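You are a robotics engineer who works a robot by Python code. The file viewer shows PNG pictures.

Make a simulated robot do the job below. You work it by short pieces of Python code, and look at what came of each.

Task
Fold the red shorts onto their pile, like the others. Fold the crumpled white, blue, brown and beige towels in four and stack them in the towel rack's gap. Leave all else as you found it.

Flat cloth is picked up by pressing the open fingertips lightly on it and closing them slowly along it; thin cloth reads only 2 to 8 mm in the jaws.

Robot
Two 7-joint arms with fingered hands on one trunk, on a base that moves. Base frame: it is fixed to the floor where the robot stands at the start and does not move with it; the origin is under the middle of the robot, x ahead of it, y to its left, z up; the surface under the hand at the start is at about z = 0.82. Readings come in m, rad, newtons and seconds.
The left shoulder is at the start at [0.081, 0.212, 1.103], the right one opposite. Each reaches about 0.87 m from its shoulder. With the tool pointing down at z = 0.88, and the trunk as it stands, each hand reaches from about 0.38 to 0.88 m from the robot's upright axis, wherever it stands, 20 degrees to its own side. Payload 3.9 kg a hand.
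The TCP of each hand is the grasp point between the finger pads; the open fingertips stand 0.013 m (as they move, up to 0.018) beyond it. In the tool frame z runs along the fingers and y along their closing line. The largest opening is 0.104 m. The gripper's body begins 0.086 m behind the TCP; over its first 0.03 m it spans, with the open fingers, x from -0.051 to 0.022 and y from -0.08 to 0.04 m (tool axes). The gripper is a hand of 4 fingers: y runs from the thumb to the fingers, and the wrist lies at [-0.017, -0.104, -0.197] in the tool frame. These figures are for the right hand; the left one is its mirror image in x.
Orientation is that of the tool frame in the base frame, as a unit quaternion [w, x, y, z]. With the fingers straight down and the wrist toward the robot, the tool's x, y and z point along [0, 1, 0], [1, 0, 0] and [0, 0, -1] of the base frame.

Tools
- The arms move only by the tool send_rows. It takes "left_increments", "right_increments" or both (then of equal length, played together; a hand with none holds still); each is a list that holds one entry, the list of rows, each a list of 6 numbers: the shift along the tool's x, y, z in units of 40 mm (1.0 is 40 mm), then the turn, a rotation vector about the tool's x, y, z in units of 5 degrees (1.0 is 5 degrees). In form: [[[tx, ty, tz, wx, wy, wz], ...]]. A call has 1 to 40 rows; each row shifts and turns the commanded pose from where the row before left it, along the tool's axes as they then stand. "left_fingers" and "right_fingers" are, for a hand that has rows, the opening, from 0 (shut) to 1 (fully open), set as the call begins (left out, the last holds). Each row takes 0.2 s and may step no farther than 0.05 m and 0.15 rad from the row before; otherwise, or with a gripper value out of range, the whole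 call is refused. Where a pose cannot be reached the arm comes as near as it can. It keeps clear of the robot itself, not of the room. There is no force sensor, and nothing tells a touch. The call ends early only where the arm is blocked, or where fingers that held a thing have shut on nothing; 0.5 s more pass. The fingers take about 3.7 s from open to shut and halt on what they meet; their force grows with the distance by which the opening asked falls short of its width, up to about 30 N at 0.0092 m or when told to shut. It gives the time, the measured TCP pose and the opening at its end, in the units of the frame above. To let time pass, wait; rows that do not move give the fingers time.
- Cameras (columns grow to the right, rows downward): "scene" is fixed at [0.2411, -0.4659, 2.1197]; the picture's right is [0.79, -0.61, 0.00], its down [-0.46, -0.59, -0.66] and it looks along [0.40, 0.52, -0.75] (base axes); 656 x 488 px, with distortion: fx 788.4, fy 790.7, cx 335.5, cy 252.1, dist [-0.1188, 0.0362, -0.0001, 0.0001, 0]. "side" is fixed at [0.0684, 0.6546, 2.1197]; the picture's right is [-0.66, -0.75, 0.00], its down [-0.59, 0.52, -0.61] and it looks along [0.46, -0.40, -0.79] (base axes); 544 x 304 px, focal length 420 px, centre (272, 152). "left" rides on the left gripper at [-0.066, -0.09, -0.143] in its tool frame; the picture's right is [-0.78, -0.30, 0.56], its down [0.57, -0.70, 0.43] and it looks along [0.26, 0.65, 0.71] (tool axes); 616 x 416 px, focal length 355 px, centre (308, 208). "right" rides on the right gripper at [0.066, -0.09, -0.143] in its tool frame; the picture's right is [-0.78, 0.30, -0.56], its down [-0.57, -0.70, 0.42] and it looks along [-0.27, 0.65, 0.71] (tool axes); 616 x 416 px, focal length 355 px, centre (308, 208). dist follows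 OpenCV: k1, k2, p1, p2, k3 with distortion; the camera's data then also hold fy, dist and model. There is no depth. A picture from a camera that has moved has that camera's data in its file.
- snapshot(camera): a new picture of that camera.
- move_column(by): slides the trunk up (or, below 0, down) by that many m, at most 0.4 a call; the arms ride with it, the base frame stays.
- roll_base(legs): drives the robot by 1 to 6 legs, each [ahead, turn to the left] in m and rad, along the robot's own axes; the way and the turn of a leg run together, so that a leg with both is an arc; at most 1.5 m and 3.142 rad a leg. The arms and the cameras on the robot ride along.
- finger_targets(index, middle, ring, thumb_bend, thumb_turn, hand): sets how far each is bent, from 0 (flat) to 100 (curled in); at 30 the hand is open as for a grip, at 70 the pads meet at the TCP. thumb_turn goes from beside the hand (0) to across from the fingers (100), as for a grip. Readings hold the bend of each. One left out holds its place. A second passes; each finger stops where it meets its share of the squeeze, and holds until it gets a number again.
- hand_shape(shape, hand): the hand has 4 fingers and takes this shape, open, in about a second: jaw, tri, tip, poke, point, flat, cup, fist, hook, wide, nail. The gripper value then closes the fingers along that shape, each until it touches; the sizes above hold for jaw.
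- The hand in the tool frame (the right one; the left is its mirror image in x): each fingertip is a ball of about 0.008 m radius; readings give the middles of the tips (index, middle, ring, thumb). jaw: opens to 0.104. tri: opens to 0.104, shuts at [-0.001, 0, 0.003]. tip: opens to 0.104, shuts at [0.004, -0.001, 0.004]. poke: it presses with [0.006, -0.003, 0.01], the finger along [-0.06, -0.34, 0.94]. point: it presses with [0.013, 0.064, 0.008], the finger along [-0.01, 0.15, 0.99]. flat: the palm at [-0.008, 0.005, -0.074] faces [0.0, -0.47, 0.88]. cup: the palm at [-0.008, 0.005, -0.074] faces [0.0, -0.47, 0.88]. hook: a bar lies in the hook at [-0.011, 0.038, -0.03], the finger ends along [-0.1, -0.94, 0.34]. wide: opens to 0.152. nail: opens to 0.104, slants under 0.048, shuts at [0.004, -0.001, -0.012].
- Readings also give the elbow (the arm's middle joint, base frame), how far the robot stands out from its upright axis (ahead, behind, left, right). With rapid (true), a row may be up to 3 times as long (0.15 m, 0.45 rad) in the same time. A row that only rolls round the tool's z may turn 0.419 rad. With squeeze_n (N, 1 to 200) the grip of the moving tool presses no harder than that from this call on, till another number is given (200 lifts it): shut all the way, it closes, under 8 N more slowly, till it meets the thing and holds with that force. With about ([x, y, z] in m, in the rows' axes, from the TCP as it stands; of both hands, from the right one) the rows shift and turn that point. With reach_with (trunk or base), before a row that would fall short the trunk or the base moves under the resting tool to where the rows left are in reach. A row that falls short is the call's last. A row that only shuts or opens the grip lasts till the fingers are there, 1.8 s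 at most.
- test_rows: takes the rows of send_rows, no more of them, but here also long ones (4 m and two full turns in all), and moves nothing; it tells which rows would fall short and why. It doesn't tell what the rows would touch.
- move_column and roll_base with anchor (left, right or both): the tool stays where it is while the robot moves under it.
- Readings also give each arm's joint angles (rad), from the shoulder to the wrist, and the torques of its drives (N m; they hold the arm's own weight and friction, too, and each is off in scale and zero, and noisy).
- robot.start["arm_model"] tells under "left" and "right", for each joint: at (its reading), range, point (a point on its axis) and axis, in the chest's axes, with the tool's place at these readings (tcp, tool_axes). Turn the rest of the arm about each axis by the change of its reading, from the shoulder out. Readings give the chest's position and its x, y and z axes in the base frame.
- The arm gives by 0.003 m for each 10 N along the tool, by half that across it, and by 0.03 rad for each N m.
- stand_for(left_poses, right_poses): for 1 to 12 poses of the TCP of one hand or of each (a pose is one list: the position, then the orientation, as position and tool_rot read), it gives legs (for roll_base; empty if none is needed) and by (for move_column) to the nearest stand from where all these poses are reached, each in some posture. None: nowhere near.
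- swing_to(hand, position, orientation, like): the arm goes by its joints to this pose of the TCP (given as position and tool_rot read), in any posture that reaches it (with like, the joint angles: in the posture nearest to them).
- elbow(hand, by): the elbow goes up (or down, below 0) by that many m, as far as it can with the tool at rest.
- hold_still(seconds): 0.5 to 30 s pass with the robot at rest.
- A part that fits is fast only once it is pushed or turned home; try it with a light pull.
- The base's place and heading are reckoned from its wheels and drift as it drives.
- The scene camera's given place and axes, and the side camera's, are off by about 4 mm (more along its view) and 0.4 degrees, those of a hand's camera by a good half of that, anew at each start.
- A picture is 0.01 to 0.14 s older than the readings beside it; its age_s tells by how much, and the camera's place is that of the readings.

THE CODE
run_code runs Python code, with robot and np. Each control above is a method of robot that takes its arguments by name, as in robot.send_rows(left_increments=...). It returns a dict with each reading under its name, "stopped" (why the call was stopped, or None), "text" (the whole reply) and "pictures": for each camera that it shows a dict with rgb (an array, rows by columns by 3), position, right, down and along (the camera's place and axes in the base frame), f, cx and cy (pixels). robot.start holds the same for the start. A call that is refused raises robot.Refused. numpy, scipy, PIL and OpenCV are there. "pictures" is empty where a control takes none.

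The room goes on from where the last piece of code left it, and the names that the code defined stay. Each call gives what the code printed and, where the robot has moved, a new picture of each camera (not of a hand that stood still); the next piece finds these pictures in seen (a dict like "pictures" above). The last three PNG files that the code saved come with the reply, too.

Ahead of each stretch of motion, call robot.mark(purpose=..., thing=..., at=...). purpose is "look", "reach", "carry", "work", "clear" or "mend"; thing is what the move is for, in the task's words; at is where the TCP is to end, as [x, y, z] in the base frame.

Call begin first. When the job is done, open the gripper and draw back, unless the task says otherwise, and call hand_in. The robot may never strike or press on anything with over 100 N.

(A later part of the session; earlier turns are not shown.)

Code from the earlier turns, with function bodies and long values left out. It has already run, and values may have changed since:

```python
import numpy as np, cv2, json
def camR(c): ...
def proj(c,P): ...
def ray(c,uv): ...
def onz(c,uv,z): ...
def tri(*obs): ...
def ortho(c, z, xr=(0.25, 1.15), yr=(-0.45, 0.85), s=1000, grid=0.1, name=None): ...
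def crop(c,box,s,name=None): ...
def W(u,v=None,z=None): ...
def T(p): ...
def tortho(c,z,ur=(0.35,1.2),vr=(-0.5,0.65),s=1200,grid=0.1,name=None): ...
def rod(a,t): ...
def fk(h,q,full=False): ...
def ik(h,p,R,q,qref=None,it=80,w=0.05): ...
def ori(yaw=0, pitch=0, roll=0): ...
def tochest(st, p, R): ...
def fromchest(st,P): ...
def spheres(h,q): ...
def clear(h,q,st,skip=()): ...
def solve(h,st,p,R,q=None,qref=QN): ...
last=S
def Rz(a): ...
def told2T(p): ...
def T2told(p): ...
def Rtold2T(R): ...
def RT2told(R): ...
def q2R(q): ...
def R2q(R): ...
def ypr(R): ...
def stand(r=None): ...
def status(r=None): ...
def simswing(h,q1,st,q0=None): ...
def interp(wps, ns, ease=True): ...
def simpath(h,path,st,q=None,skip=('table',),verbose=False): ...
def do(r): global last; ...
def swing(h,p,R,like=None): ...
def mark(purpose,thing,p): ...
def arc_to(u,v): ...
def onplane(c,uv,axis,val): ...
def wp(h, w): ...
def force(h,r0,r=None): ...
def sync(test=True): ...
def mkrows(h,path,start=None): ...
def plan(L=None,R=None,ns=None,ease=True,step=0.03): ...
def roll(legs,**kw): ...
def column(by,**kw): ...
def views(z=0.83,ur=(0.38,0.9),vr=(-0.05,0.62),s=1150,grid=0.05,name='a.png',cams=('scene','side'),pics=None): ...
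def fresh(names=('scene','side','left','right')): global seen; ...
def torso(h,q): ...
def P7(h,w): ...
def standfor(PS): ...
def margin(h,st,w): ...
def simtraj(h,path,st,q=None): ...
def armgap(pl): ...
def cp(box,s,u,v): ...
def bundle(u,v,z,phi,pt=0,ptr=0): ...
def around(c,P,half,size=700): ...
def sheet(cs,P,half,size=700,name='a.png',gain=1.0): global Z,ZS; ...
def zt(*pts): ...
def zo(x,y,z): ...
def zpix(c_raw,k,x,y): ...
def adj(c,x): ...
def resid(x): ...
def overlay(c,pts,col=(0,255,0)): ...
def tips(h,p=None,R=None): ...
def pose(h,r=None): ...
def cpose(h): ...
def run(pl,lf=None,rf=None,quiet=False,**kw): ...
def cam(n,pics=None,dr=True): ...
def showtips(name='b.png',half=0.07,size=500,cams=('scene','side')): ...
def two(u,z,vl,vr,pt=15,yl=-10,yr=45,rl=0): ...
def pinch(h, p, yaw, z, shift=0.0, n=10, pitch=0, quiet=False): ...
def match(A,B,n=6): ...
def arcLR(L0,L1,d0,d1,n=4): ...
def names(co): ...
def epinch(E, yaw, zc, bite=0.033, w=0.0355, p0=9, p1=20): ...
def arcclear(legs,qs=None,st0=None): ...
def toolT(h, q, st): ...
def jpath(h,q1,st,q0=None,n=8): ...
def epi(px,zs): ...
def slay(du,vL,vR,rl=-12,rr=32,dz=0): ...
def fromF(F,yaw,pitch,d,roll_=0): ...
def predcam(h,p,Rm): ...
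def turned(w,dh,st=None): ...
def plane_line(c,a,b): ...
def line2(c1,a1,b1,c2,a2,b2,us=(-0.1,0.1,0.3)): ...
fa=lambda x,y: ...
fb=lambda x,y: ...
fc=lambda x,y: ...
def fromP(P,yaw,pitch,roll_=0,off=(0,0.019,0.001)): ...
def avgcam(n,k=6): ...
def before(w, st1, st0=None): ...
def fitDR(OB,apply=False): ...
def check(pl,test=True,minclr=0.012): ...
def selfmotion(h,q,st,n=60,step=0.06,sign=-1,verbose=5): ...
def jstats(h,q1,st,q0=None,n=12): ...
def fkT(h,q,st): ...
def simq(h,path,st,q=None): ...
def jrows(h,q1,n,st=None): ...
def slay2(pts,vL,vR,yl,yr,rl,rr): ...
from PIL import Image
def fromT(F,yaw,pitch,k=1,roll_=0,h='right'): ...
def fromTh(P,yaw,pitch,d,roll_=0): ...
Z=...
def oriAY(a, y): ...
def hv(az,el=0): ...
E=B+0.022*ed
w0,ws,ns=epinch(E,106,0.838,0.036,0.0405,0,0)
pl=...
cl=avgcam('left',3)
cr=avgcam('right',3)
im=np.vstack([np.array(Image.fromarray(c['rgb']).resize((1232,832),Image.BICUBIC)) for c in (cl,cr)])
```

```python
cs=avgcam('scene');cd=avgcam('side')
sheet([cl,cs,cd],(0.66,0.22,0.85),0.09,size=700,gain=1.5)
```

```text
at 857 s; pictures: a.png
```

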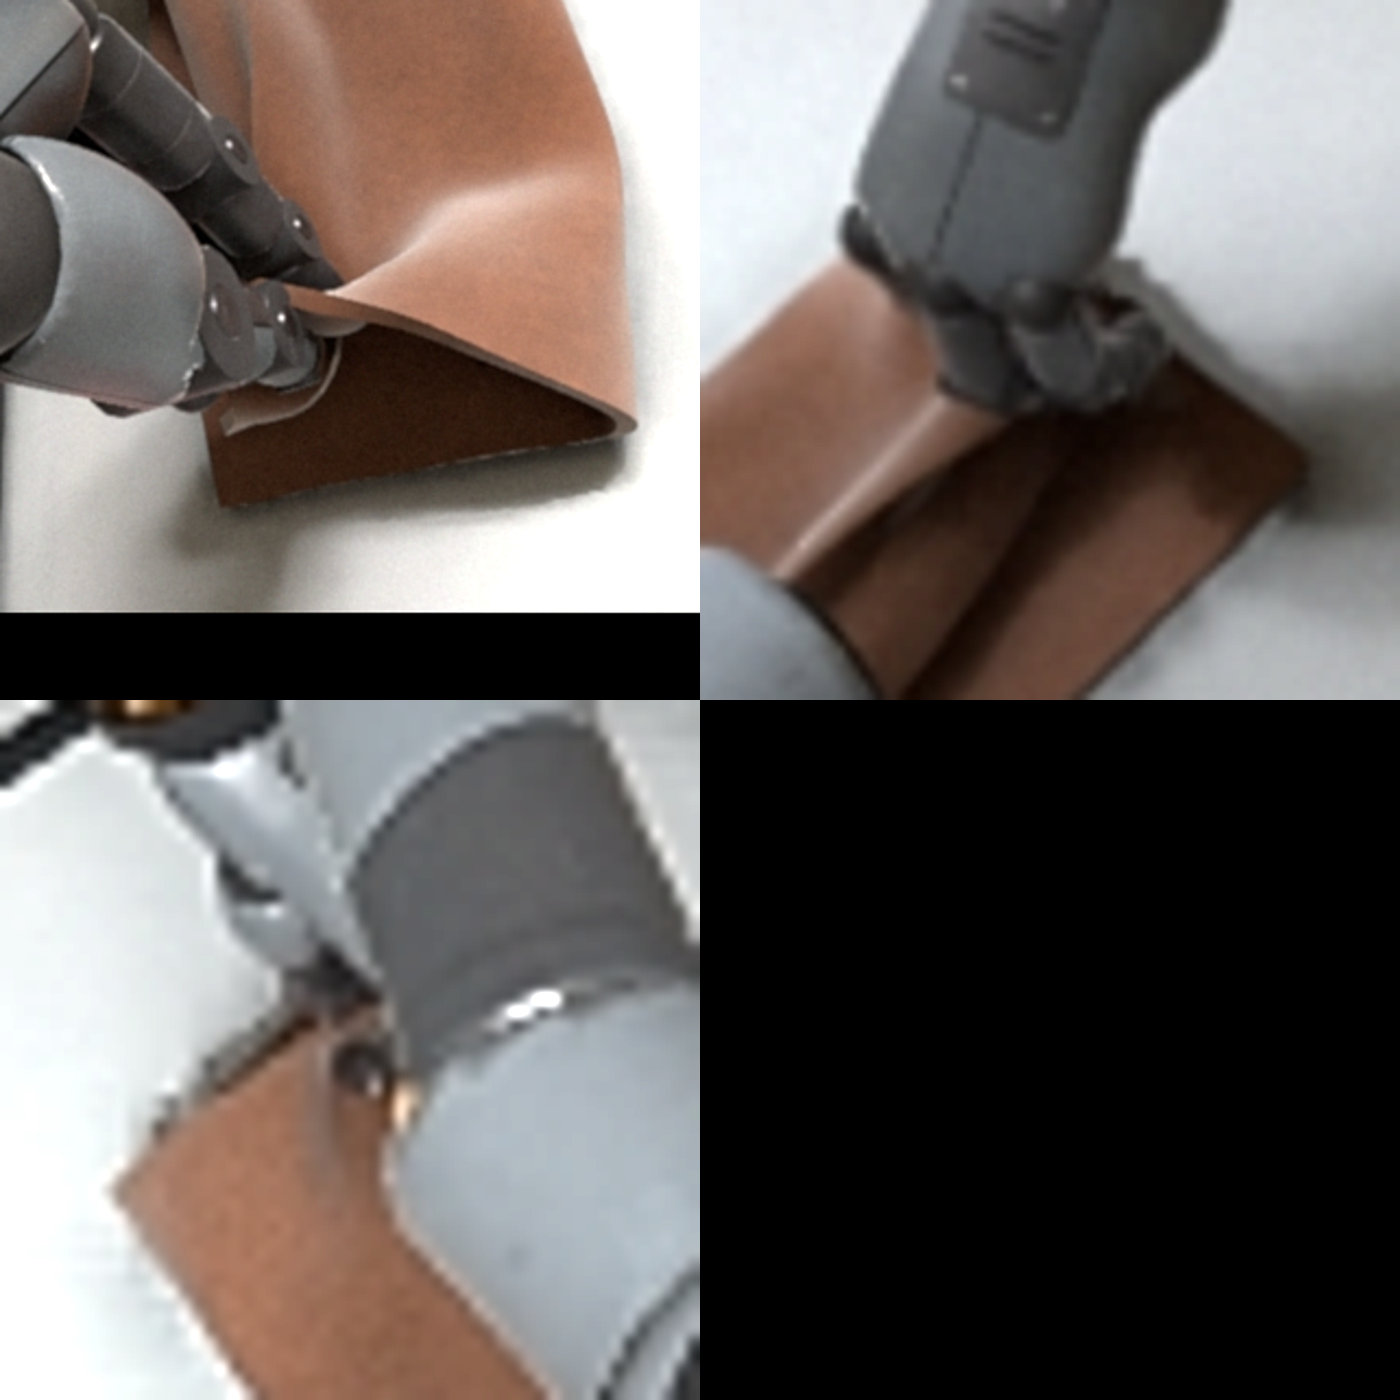

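```python
for z in (0.84,0.85,0.86,0.87): print(z,zo(228,430,z),zo(335,345,z))
print('fold',zo(632,425,0.832),'D',zo(220,503,0.830),'C right',onz(cr,(447/2,(1470-832)/2),0.828).round(4),'fold near',onz(cr,(652/2,(1152-832)/2),0.833).round(4))
pl=plan(R=[(0.439,0.196,0.843,89,0,0)],L=[(0.660,0.243,0.872,-168,-10,0)],ns=[6])
if check(pl): run(pl)
fresh(); cl=avgcam('left',3);cr=avgcam('right',3);cs=avgcam('scene',3);cd=avgcam('side',3)
sheet([cl,cs],(0.66,0.23,0.85),0.10,size=700,gain=1.5)
```

```text
0.84 [0.669 0.172 0.84 ] [0.655 0.211 0.84 ]
0.85 [0.67  0.179 0.85 ] [0.657 0.216 0.85 ]
0.86 [0.672 0.185 0.86 ] [0.659 0.22  0.86 ]
0.87 [0.673 0.192 0.87 ] [0.662 0.225 0.87 ]
fold [0.691 0.277 0.832] D [0.686 0.16  0.83 ] C right [0.419 0.171 0.828] fold near [0.433 0.312 0.833]
left 6 rows; max step 0.005 0.007 [ 1.25  0.18 -1.08  0.62  1.56 -1.73 -2.29] err 0.0001 clr 0.052 ('low', 15, 0)
right 6 rows; max step 0.003 0.004 [ 1.1   0.94 -1.67  2.13  1.08 -0.51 -0.04] err 0.0 clr 0.209 ('rack2', 5, 0)
arm gap 0.096 0 [20, 18]
every row is in reach
t 858.7 stopped None
  left [0.658 0.241 0.871] err [-1.6 -1.7 -0.7] ypr [-167.6   -9.6   -0.1] w 0.0 bend [70, 68, 72, 70] q [ 1.3  0.1 -1.1  0.4  1.6 -1.7 -2.4] clr 0.048 low
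  right [0.439 0.197 0.844] err [0.3 0.9 1.2] ypr [88.9 -0.   0. ] w 0.0 bend [70, 70, 72, 70] q [ 1.1  0.9 -1.7  2.1  1.1 -0.5 -0. ] clr 0.21 rack2
at 859 s; pictures: scene, right, left, side, a.png
```

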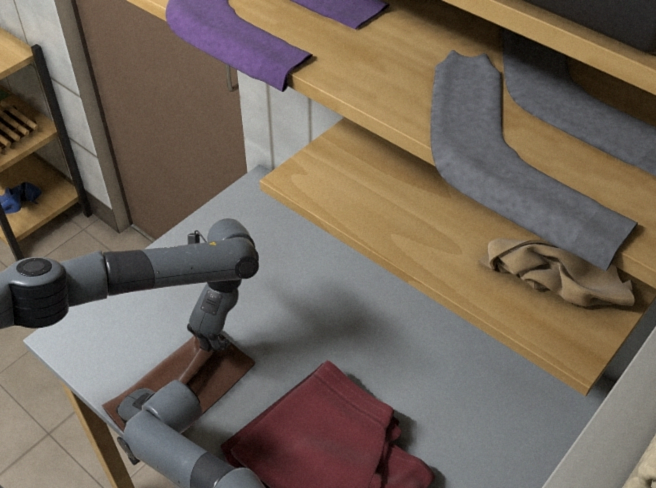

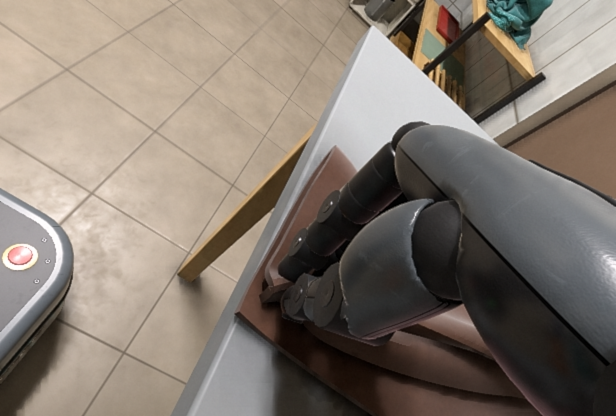

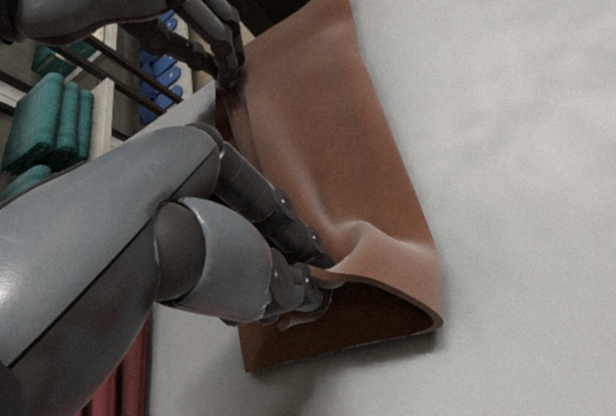

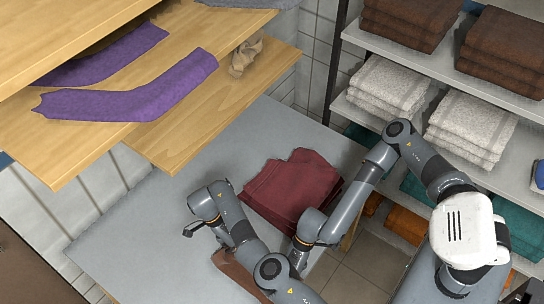

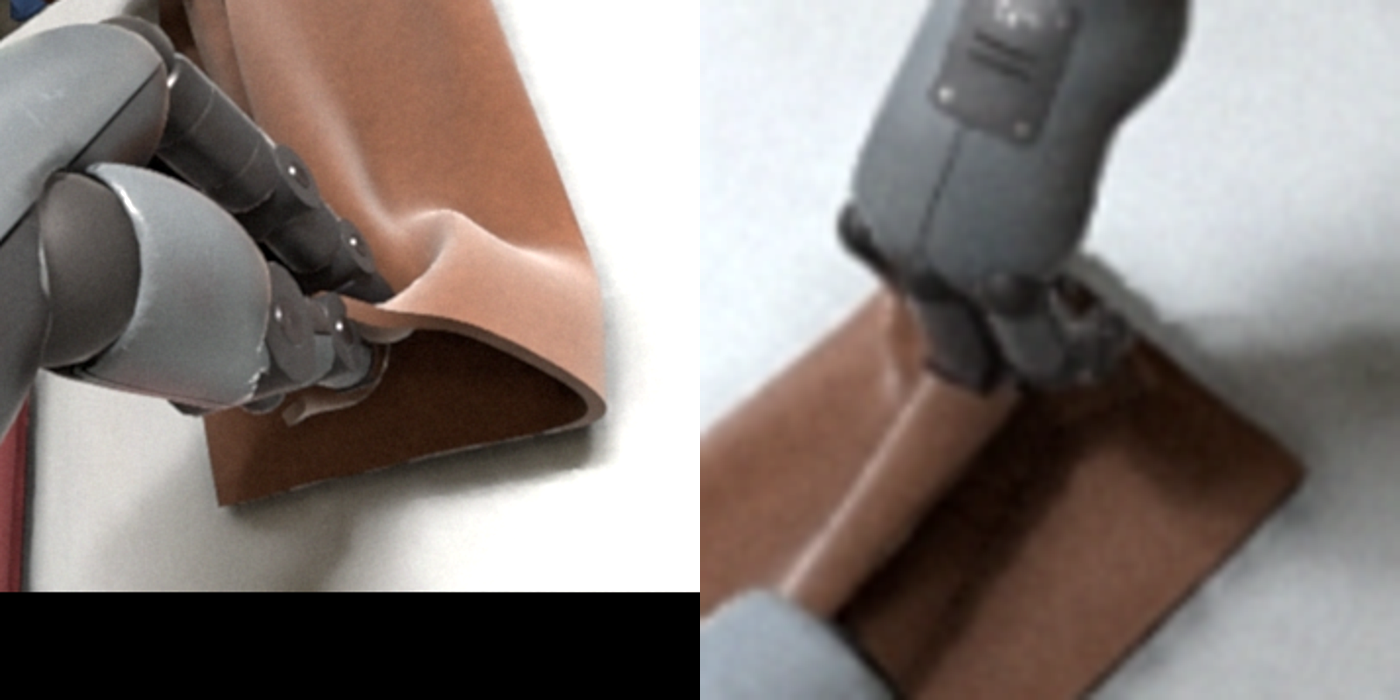

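```python
mark('clear','brown towel',(0.66,0.25,0.93))
pl=plan(L=[(0.662,0.238,0.877,-166,-9,0),(0.664,0.238,0.893,-162,-8,0),(0.660,0.25,0.93,-150,-5,0)],ns=[4,3,4])
if check(pl): run(pl,lf=0.4)
fresh(); cl=avgcam('left',3);cr=avgcam('right',3);cs=avgcam('scene',3);cd=avgcam('side',3)
sheet([cl,cs],(0.62,0.23,0.84),0.13,size=750,gain=1.5)
```

```text
left 11 rows; max step 0.012 0.067 [ 1.27  0.35 -1.02  0.78  1.74 -1.75 -1.95] err 0.0002 clr 0.028 ('low', 15, 8)
arm gap 0.102 0 [20, 19]
left hand would fall short: row 3 (row 3: the arm is stretched; short by 0.004 m and 0.017 rad; another posture of the arm reaches the last pose; with reach_with the robot looks for a place from which the rows are in reach)
at 859 s; pictures: scene, side, a.png
```

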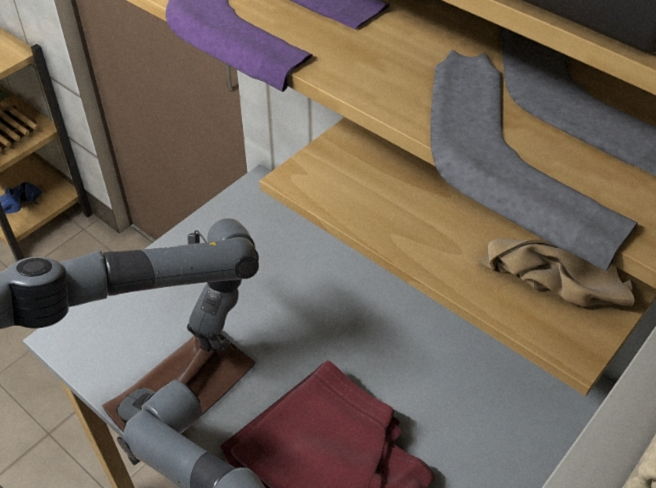

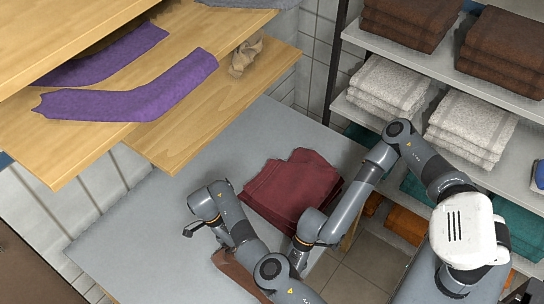

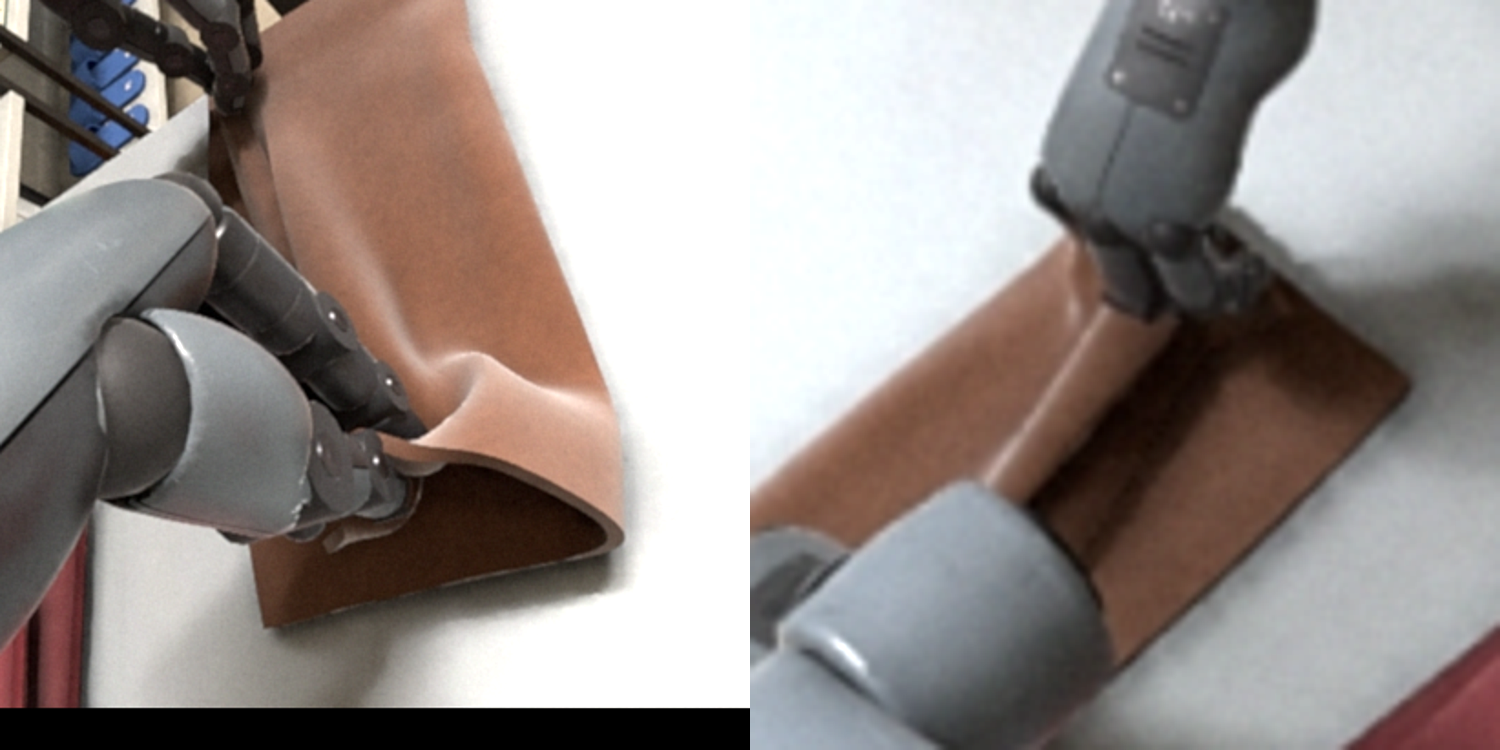

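```python
pl=plan(L=[(0.658,0.238,0.878,-165,-9,0),(0.659,0.238,0.893,-160,-8,0),(0.652,0.25,0.93,-148,-5,0)],ns=[4,3,4])
if check(pl): run(pl,lf=0.4)
fresh(); cl=avgcam('left',3);cr=avgcam('right',3);cs=avgcam('scene',3);cd=avgcam('side',3)
sheet([cl,cs],(0.62,0.23,0.84),0.13,size=750,gain=1.5)
```

```text
left 11 rows; max step 0.012 0.067 [ 1.23  0.4  -1.01  0.9   1.75 -1.73 -1.87] err 0.0002 clr 0.035 ('low', 15, 7)
arm gap 0.102 2 [20, 19]
every row is in reach
t 861.3 stopped None
  left [0.652 0.25  0.929] err [ 0.   0.3 -0.9] ypr [-148.2   -5.    -0. ] w 0.041 bend [54, 54, 54, 54] q [ 1.3  0.4 -1.   0.8  1.8 -1.7 -1.9] clr 0.036 low
at 861 s; pictures: scene, left, side, a.png
```

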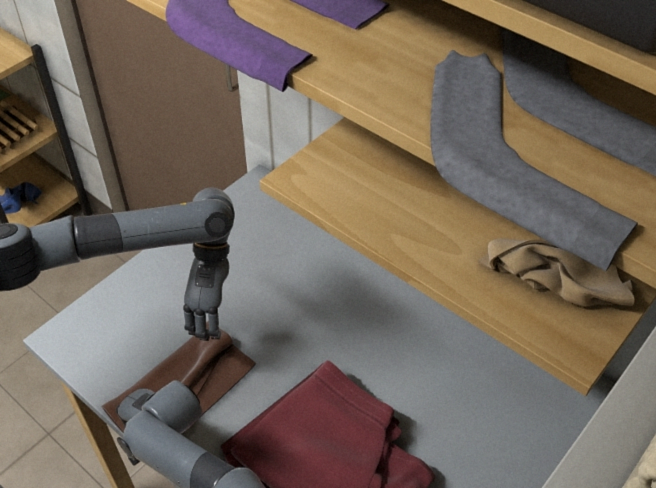

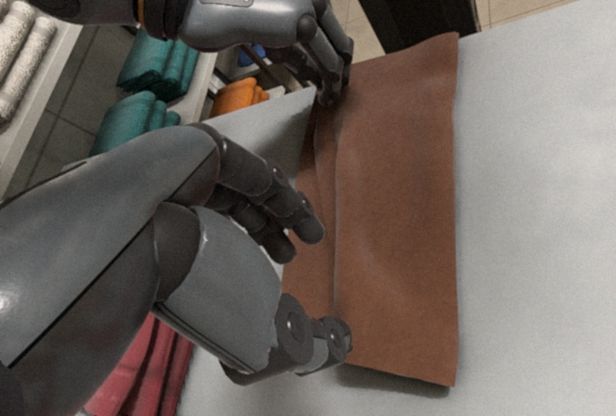

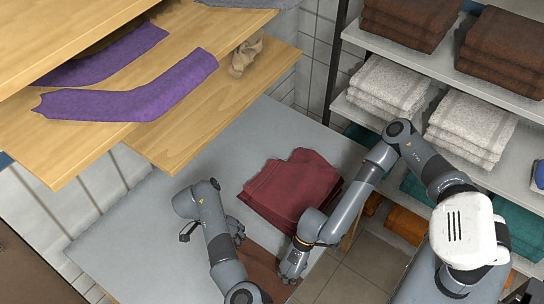

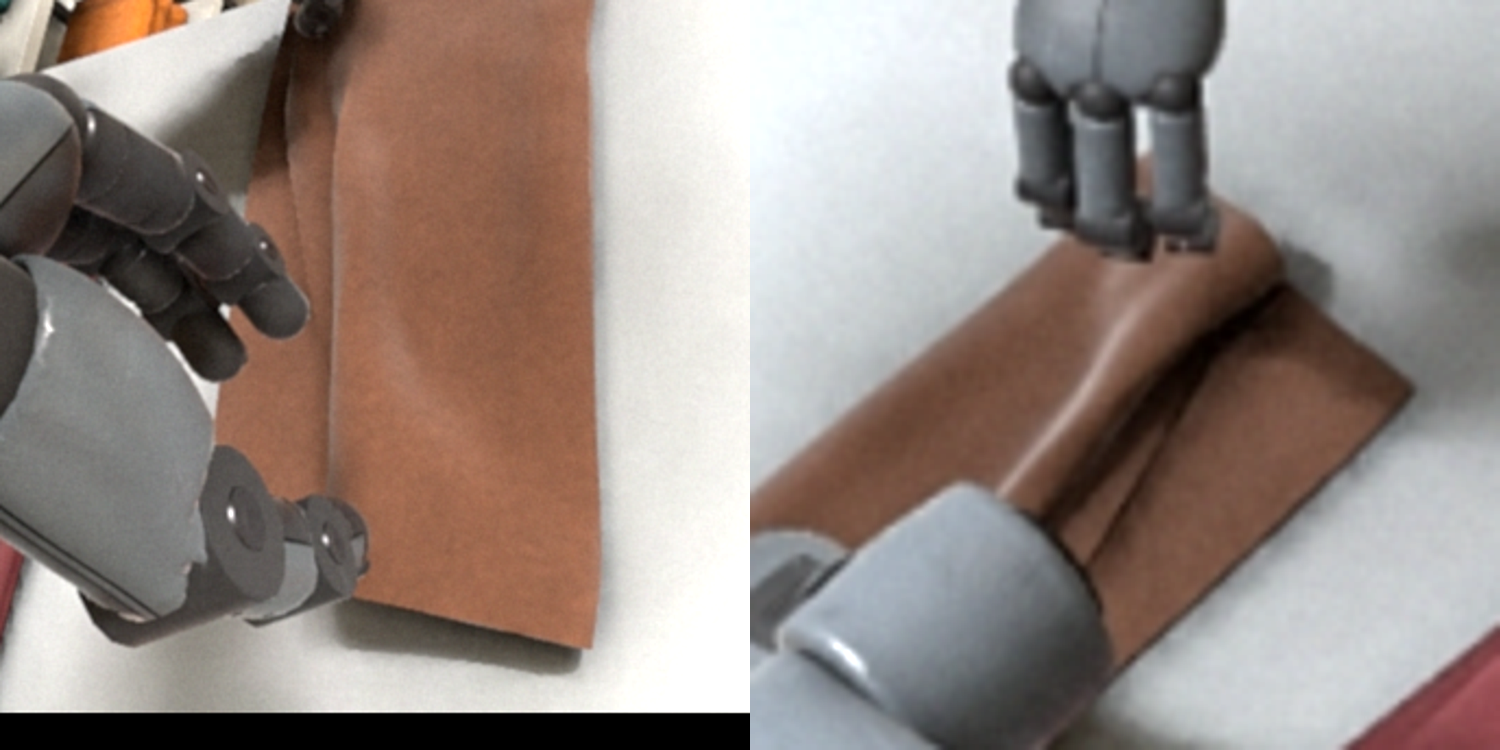

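```python
cl=avgcam('left',6);cs=avgcam('scene',10);cd=avgcam('side',10)
sheet([cl,cs,cd],(0.665,0.235,0.84),0.085,size=750,gain=1.6)
```

```text
at 861 s; pictures: a.png
```

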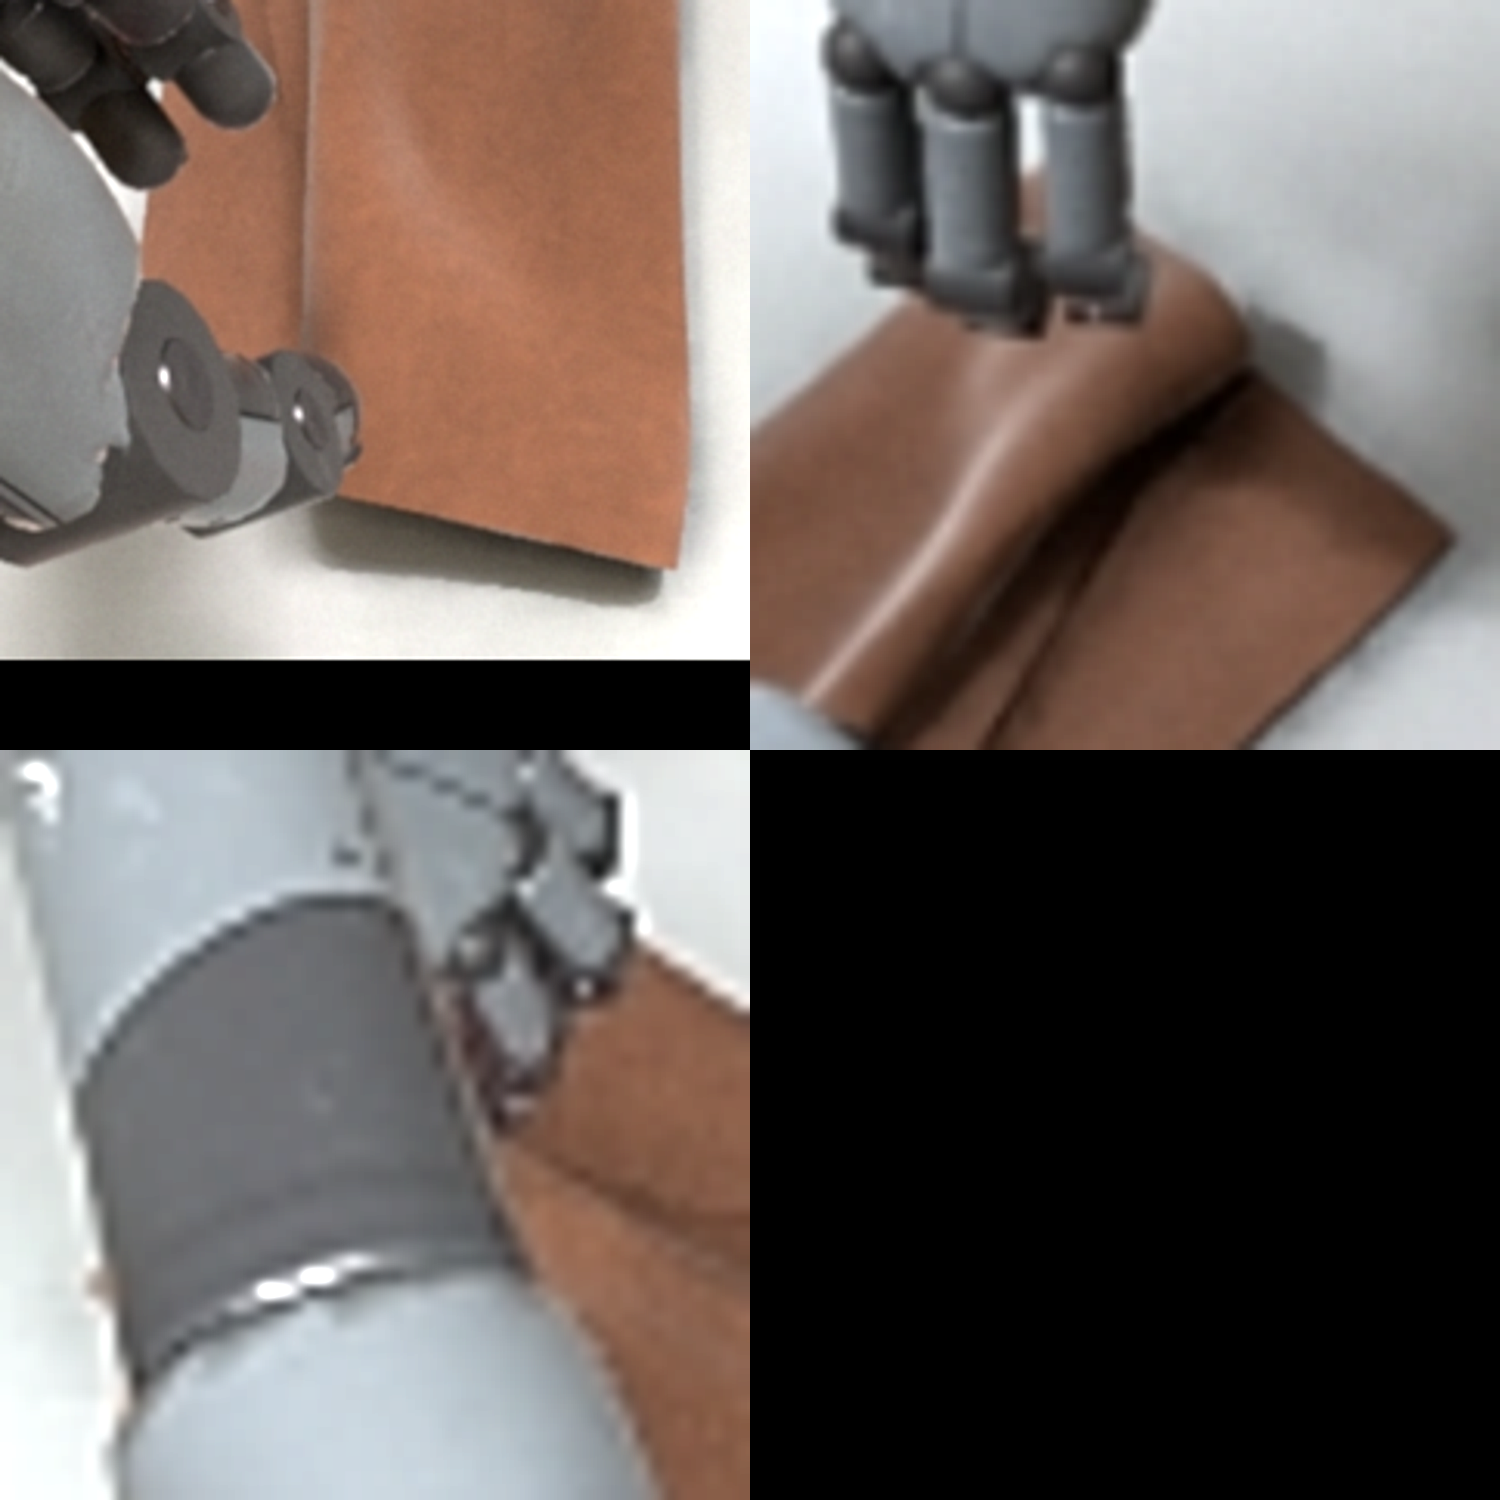

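```python
for p in [(1140,235),(1180,255),(1220,290),(1248,330),(1250,365)]:
    print(p,[zo(*p,z) for z in (0.83,0.845,0.86)], onplane(Z[1],(p[0]-750,p[1]),0,0.688).round(3))
print('left cam far edge',[(zo(330,497,z),zo(678,568,z)) for z in (0.835,0.85)])
print('ridge', [zo(305,330,z) for z in (0.84,0.85)])
print('D',zo(1457,540,0.829),'edge',zo(1145,480,0.832),zo(1070,590,0.832),zo(985,745,0.832))
match([(1140,235),(1180,255),(1220,290)],[(678,568),(330,497),(200,470)],n=2)
print(robot.start['arm_model']['left'].keys() if isinstance(robot.start['arm_model']['left'],dict) else '')
print(last['chest position'], last['left_elbow'] if 'left_elbow' in last else [k for k in last.keys()])
```

```text
(1140, 235) [array([0.699, 0.272, 0.83 ]), array([0.692, 0.262, 0.845]), array([0.686, 0.253, 0.86 ])] [0.688 0.257 0.855]
(1180, 255) [array([0.701, 0.26 , 0.83 ]), array([0.694, 0.252, 0.845]), array([0.688, 0.243, 0.86 ])] [0.688 0.243 0.859]
(1220, 290) [array([0.7  , 0.246, 0.83 ]), array([0.693, 0.238, 0.845]), array([0.687, 0.229, 0.86 ])] [0.688 0.23  0.857]
(1248, 330) [array([0.696, 0.234, 0.83 ]), array([0.69 , 0.225, 0.845]), array([0.683, 0.216, 0.86 ])] [0.688 0.223 0.849]
(1250, 365) [array([0.69 , 0.226, 0.83 ]), array([0.683, 0.218, 0.845]), array([0.677, 0.209, 0.86 ])] [0.688 0.224 0.834]
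left cam far edge [(array([0.691, 0.223, 0.835]), array([0.695, 0.297, 0.835])), (array([0.691, 0.231, 0.85 ]), array([0.694, 0.301, 0.85 ]))]
ridge [array([0.655, 0.215, 0.84 ]), array([0.657, 0.221, 0.85 ])]
D [0.687 0.158 0.829] edge [0.651 0.221 0.832] [0.62  0.212 0.832] [0.58  0.198 0.832]
[1140.  235.] [490. 530.] (array([0.693, 0.263, 0.844]), array([0., 0.]))
[1180.  255.] [402. 512.] (array([0.692, 0.248, 0.851]), array([0., 0.]))
[1180.  255.] [402. 512.] (array([0.692, 0.248, 0.851]), array([0., 0.]))
[1220.  290.] [344. 500.] (array([0.691, 0.234, 0.851]), array([0., 0.]))
dict_keys(['at', 'range', 'point', 'axis', 'slides', 'tcp', 'tool_axes'])
[0.0089, 0.1837, 1.2475] [0.3281, 0.4881, 1.1889]
at 861 s; pictures: none, as the robot has not moved
```

```python
mark('mend','brown towel',(0.72,0.257,0.885))
pl=plan(L=[(0.675,0.275,0.95,-80,-6,0),(0.725,0.257,0.895,0,-10,0)],ns=[10,12])
if check(pl):
    run(pl)
    r=do(robot.finger_targets(index=84,middle=5,ring=5,thumb_bend=5,thumb_turn=100,hand='left'))
    status(); print(np.array(last['left_fingertips'])); print(tips('left').round(3))
fresh(); cl=avgcam('left',3);cs=avgcam('scene',4);cd=avgcam('side',4)
sheet([cl,cs,cd],(0.70,0.245,0.86),0.11,size=700,gain=1.4)
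```

```text
left 22 rows; max step 0.009 0.143 [ 1.01  0.58 -1.14  1.36  0.76 -1.18  1.05] err 0.0001 clr 0.044 ('low', 15, 0)
arm gap 0.115 21 [13, 15]
every row is in reach
t 866.1 stopped None
  left [0.725 0.257 0.894] err [-0.5  0.1 -0.9] ypr [-0.  -9.9 -0.1] w 0.041 bend [54, 54, 54, 54] q [ 1.   0.6 -1.1  1.3  0.8 -1.2  1. ] clr 0.104 low
t 867.4 stopped None stand [ 0.049  0.188 -0.441  1.246] out [0.77, 0.24, 0.38, 0.47]
  left [0.725 0.257 0.894] ypr [-0.  -9.9 -0.1] w 0.0511 bend [80.0, 17.0, 16.0, 0.0, 95.0] q [ 1.02  0.58 -1.14  1.34  0.78 -1.16  1.02] clr (np.float64(0.105), 'low', 15)
  right [0.439 0.196 0.844] ypr [88.8 -0.1  0.2] w 0.0 bend [70.0, 71.0, 72.0, 70.0, 100.0] q [ 1.12  0.94 -1.69  2.14  1.08 -0.51 -0.02] clr (np.float64(0.21), 'rack2', 5)
[[-0.006 -0.011 -0.014]
 [ 0.011  0.081 -0.004]
 [ 0.037  0.081 -0.011]
 [-0.002 -0.077 -0.006]]
[[0.716 0.251 0.91 ]
 [0.806 0.268 0.885]
 [0.806 0.294 0.892]
 [0.65  0.255 0.914]]
at 867 s; pictures: scene, left, side, a.png
```

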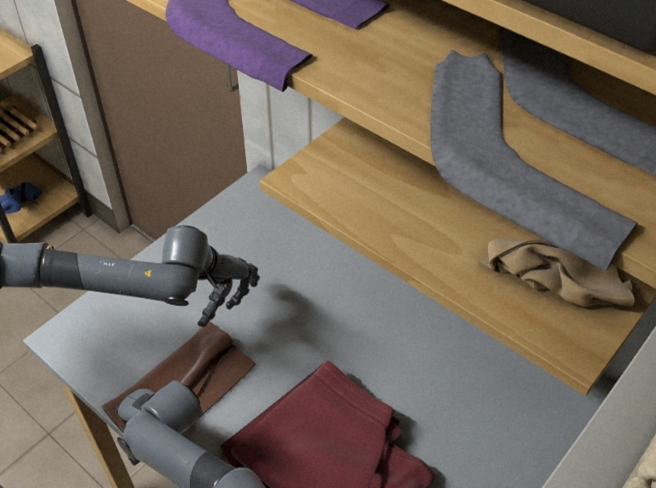

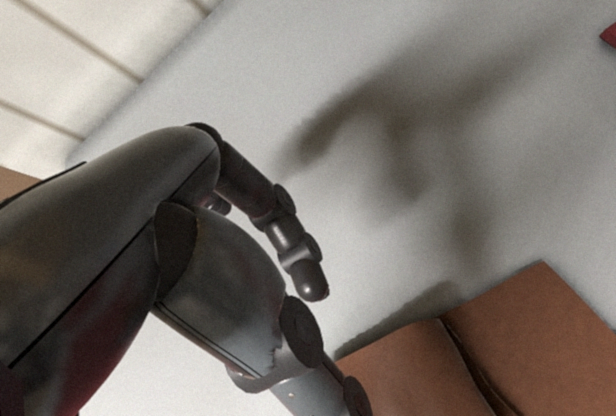

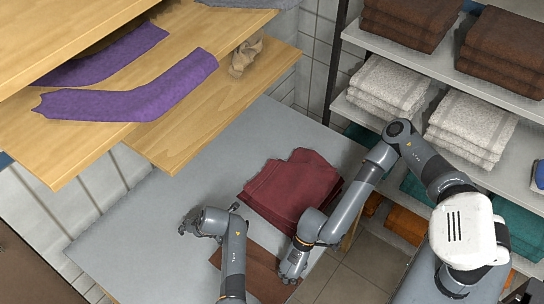

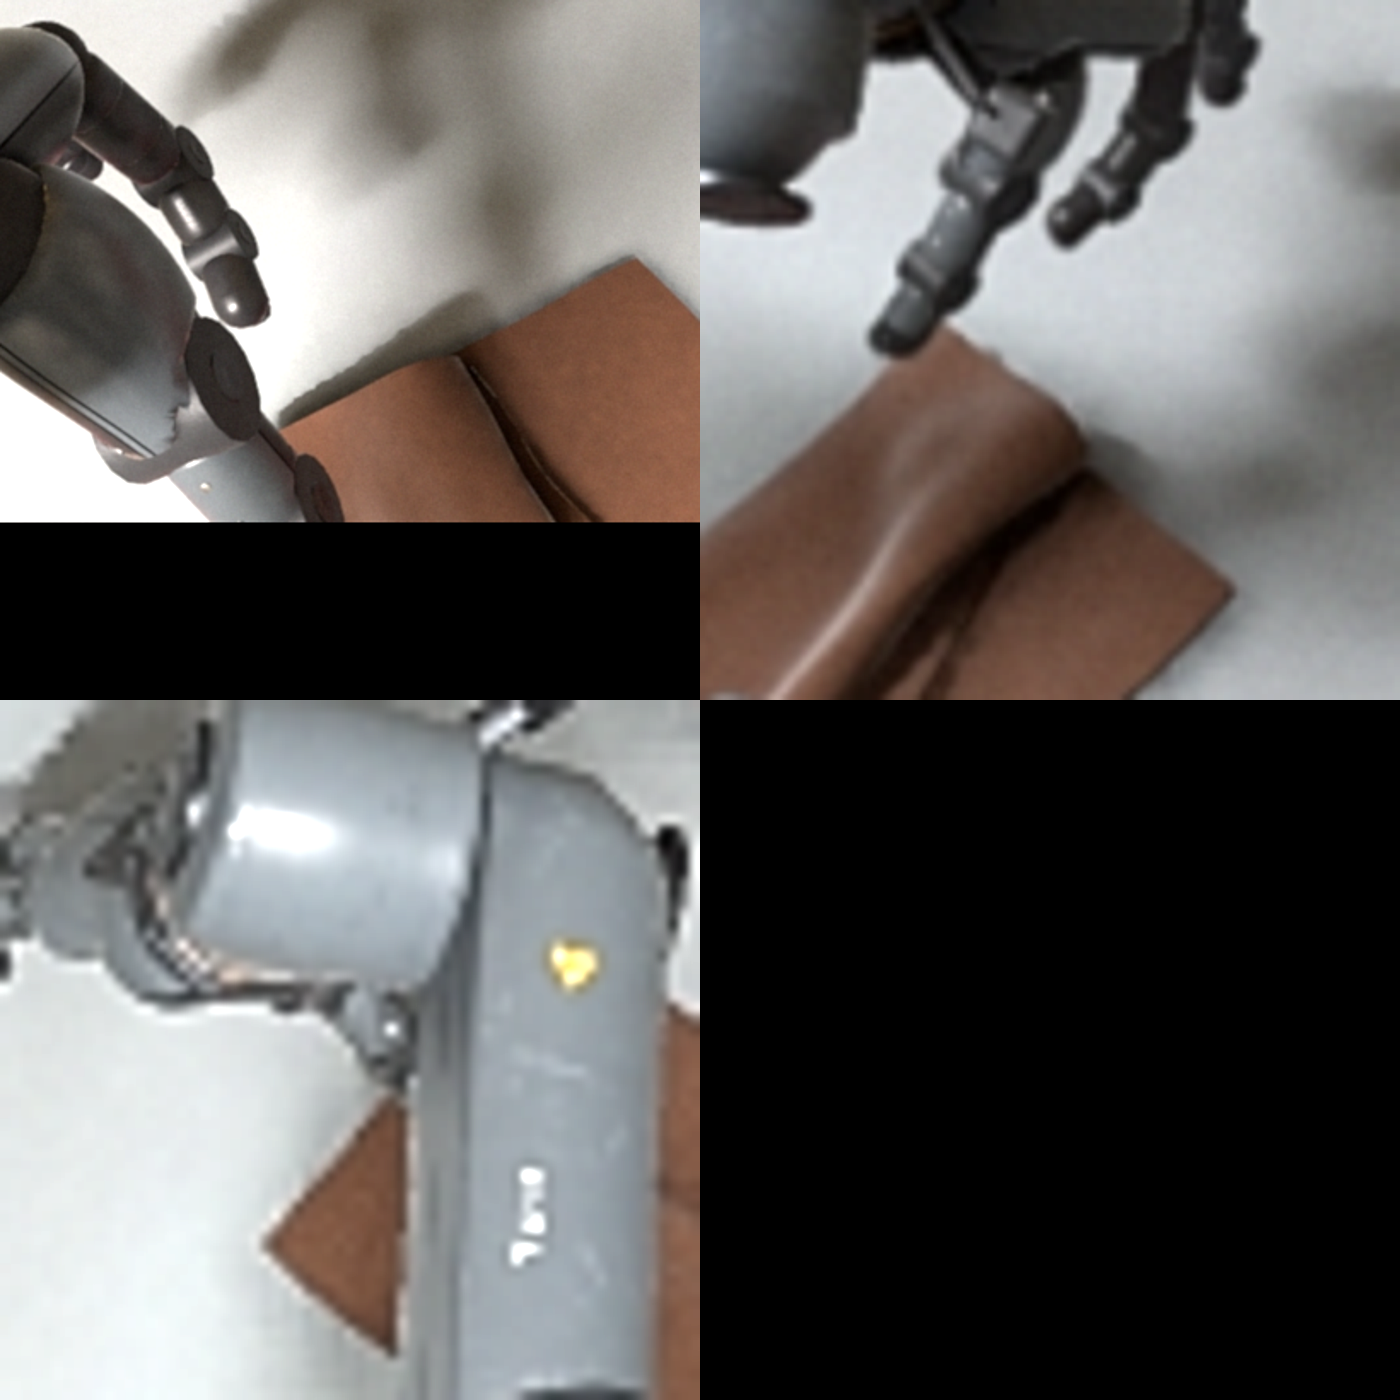

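```python
r=do(robot.finger_targets(index=73,middle=100,ring=100,hand='left'))
def fromI(F,yaw,pitch,roll_=0,off=(-0.007,0.003,0.001)): return fromP(F,yaw,pitch,roll_,off)
pl=plan(L=[fromI((0.718,0.248,0.885),0,-20),fromI((0.714,0.247,0.862),0,-26)],ns=[5,4])
if check(pl): run(pl)
status(); print(np.array(last['left_fingertips'])); print(tips('left').round(3))
fresh(); cl=avgcam('left',3);cs=avgcam('scene',4);cd=avgcam('side',4)
sheet([cl,cs],(0.70,0.245,0.85),0.08,size=750,gain=1.4)
```

```text
left 9 rows; max step 0.007 0.040 [ 1.1   0.41 -1.13  1.02  1.05 -1.27  0.82] err 0.0002 clr 0.071 ('low', 15, 8)
arm gap 0.117 0 [13, 15]
every row is in reach
t 871.1 stopped None
  left [0.711 0.253 0.864] err [-0.7 -0.8 -0.7] ypr [  0.1 -26.   -0.1] w 0.0628 bend [73, 97, 94, 0] q [ 1.1  0.4 -1.1  1.   1.1 -1.3  0.8] clr 0.066 low
t 871.1 stopped None stand [ 0.049  0.188 -0.446  1.246] out [0.74, 0.24, 0.33, 0.47]
  left [0.711 0.253 0.864] ypr [  0.1 -26.   -0.1] w 0.0628 bend [73.0, 97.0, 94.0, 0.0, 95.0] q [ 1.11  0.39 -1.12  0.97  1.06 -1.27  0.78] clr (np.float64(0.066), 'low', 15)
  right [0.438 0.196 0.845] ypr [88.8 -0.1  0.2] w 0.0 bend [70.0, 71.0, 72.0, 70.0, 100.0] q [ 1.12  0.94 -1.69  2.14  1.08 -0.51 -0.02] clr (np.float64(0.21), 'rack2', 5)
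[[-0.007  0.001  0.   ]
 [ 0.011 -0.011 -0.052]
 [ 0.029 -0.019 -0.051]
 [-0.002 -0.076 -0.006]]
[[0.712 0.246 0.863]
 [0.724 0.264 0.915]
 [0.716 0.282 0.918]
 [0.646 0.251 0.902]]
at 871 s; pictures: scene, left, side, a.png
```

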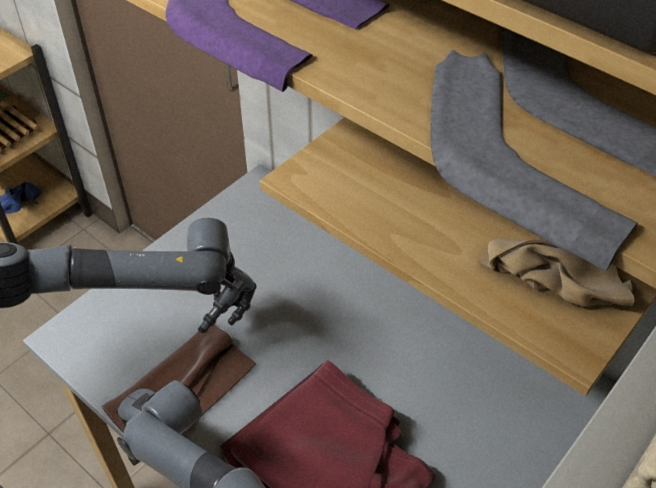

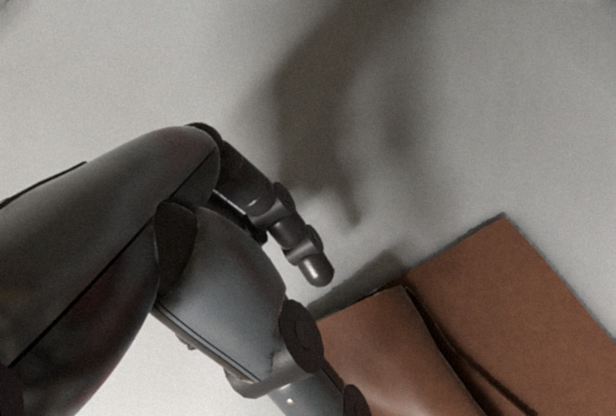

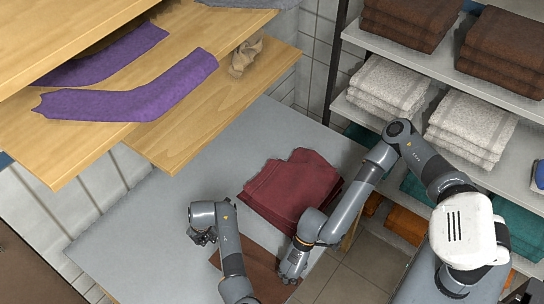

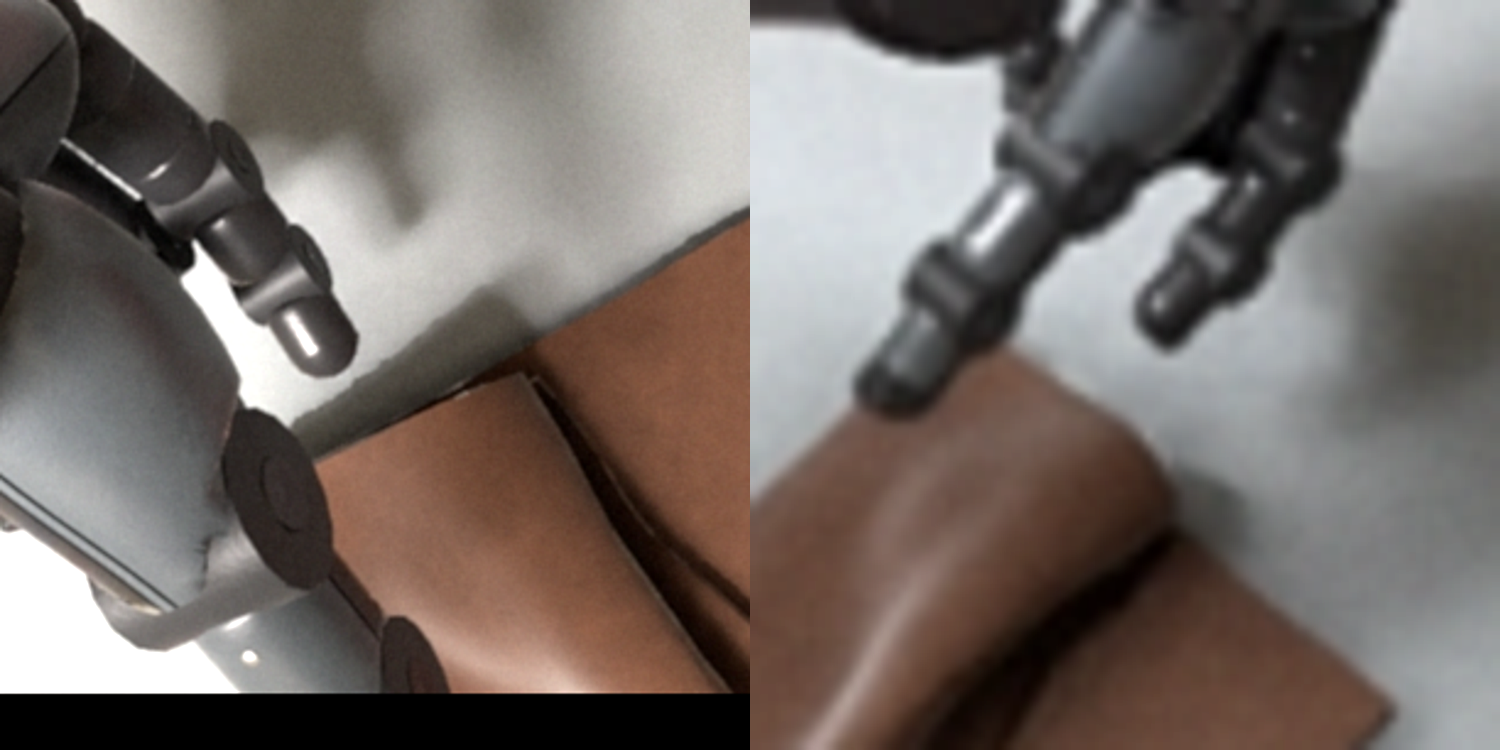

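```python
print('ridge far end',zt((525,375),(1165,480)),'roof',zt((440,402),(1115,420)))
for z in (0.83,0.835,0.84,0.85): print(z,'A',zo(540,378,z),'ridge',zo(525,375,z),'bottom far edge',zo(535,345,z),zo(750,210,z),'edge',zo(640,520,z),zo(750,610,z))
print('tip',zt((322,345),(1165,318)))
for z in (0.818,0.822): print('shadow',zo(405,205,z))
```

```text
ridge far end (array([0.684, 0.218, 0.859]), array([0.001, 0.001])) roof (array([0.688, 0.235, 0.86 ]), array([0.002, 0.002]))
0.83 A [0.682 0.22  0.83 ] ridge [0.684 0.222 0.83 ] bottom far edge [0.688 0.216 0.83 ] [0.687 0.356 0.83 ] edge [0.647 0.219 0.83 ] [0.615 0.279 0.83 ]
0.835 A [0.682 0.219 0.835] ridge [0.684 0.221 0.835] bottom far edge [0.688 0.216 0.835] [0.685 0.353 0.835] edge [0.648 0.218 0.835] [0.614 0.275 0.835]
0.84 A [0.682 0.218 0.84 ] ridge [0.684 0.22  0.84 ] bottom far edge [0.689 0.215 0.84 ] [0.683 0.35  0.84 ] edge [0.649 0.217 0.84 ] [0.612 0.272 0.84 ]
0.85 A [0.683 0.216 0.85 ] ridge [0.685 0.218 0.85 ] bottom far edge [0.689 0.213 0.85 ] [0.679 0.343 0.85 ] edge [0.652 0.215 0.85 ] [0.608 0.266 0.85 ]
tip (array([0.711, 0.247, 0.863]), array([0.001, 0.001]))
shadow [0.733 0.226 0.818]
shadow [0.732 0.225 0.822]
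at 871 s; pictures: none, as the robot has not moved
```

```python
o=(-0.007,0.001,0.0)
mark('work','brown towel',(0.668,0.19,0.85))
pl=plan(L=[fromI((0.703,0.248,0.843),0,-27,0,o),fromI((0.673,0.246,0.842),0,-35,0,o),fromI((0.669,0.222,0.845),0,-36,0,o),fromI((0.668,0.192,0.850),0,-36,0,o)],ns=[3,4,3,4])
if check(pl): run(pl)
print(tips('left').round(3))
fresh(); cl=avgcam('left',3);cs=avgcam('scene',4);cd=avgcam('side',4)
sheet([cl,cs],(0.66,0.22,0.85),0.10,size=750,gain=1.4)
```

```text
left 14 rows; max step 0.010 0.044 [ 1.13  0.25 -1.13  0.89  1.14 -1.39  0.82] err 0.0002 clr 0.075 ('low', 15, 0)
arm gap 0.096 13 [11, 15]
every row is in reach
t 874.4 stopped None
  left [0.667 0.198 0.85 ] err [-0.3 -0.6 -0.7] ypr [ -0.1 -36.1  -0.3] w 0.0628 bend [73, 100, 100, 0] q [ 1.2  0.2 -1.1  0.8  1.2 -1.4  0.8] clr 0.074 low
[[0.668 0.191 0.849]
 [0.694 0.209 0.899]
 [0.696 0.228 0.904]
 [0.609 0.196 0.9  ]]
at 875 s; pictures: scene, left, side, a.png
```

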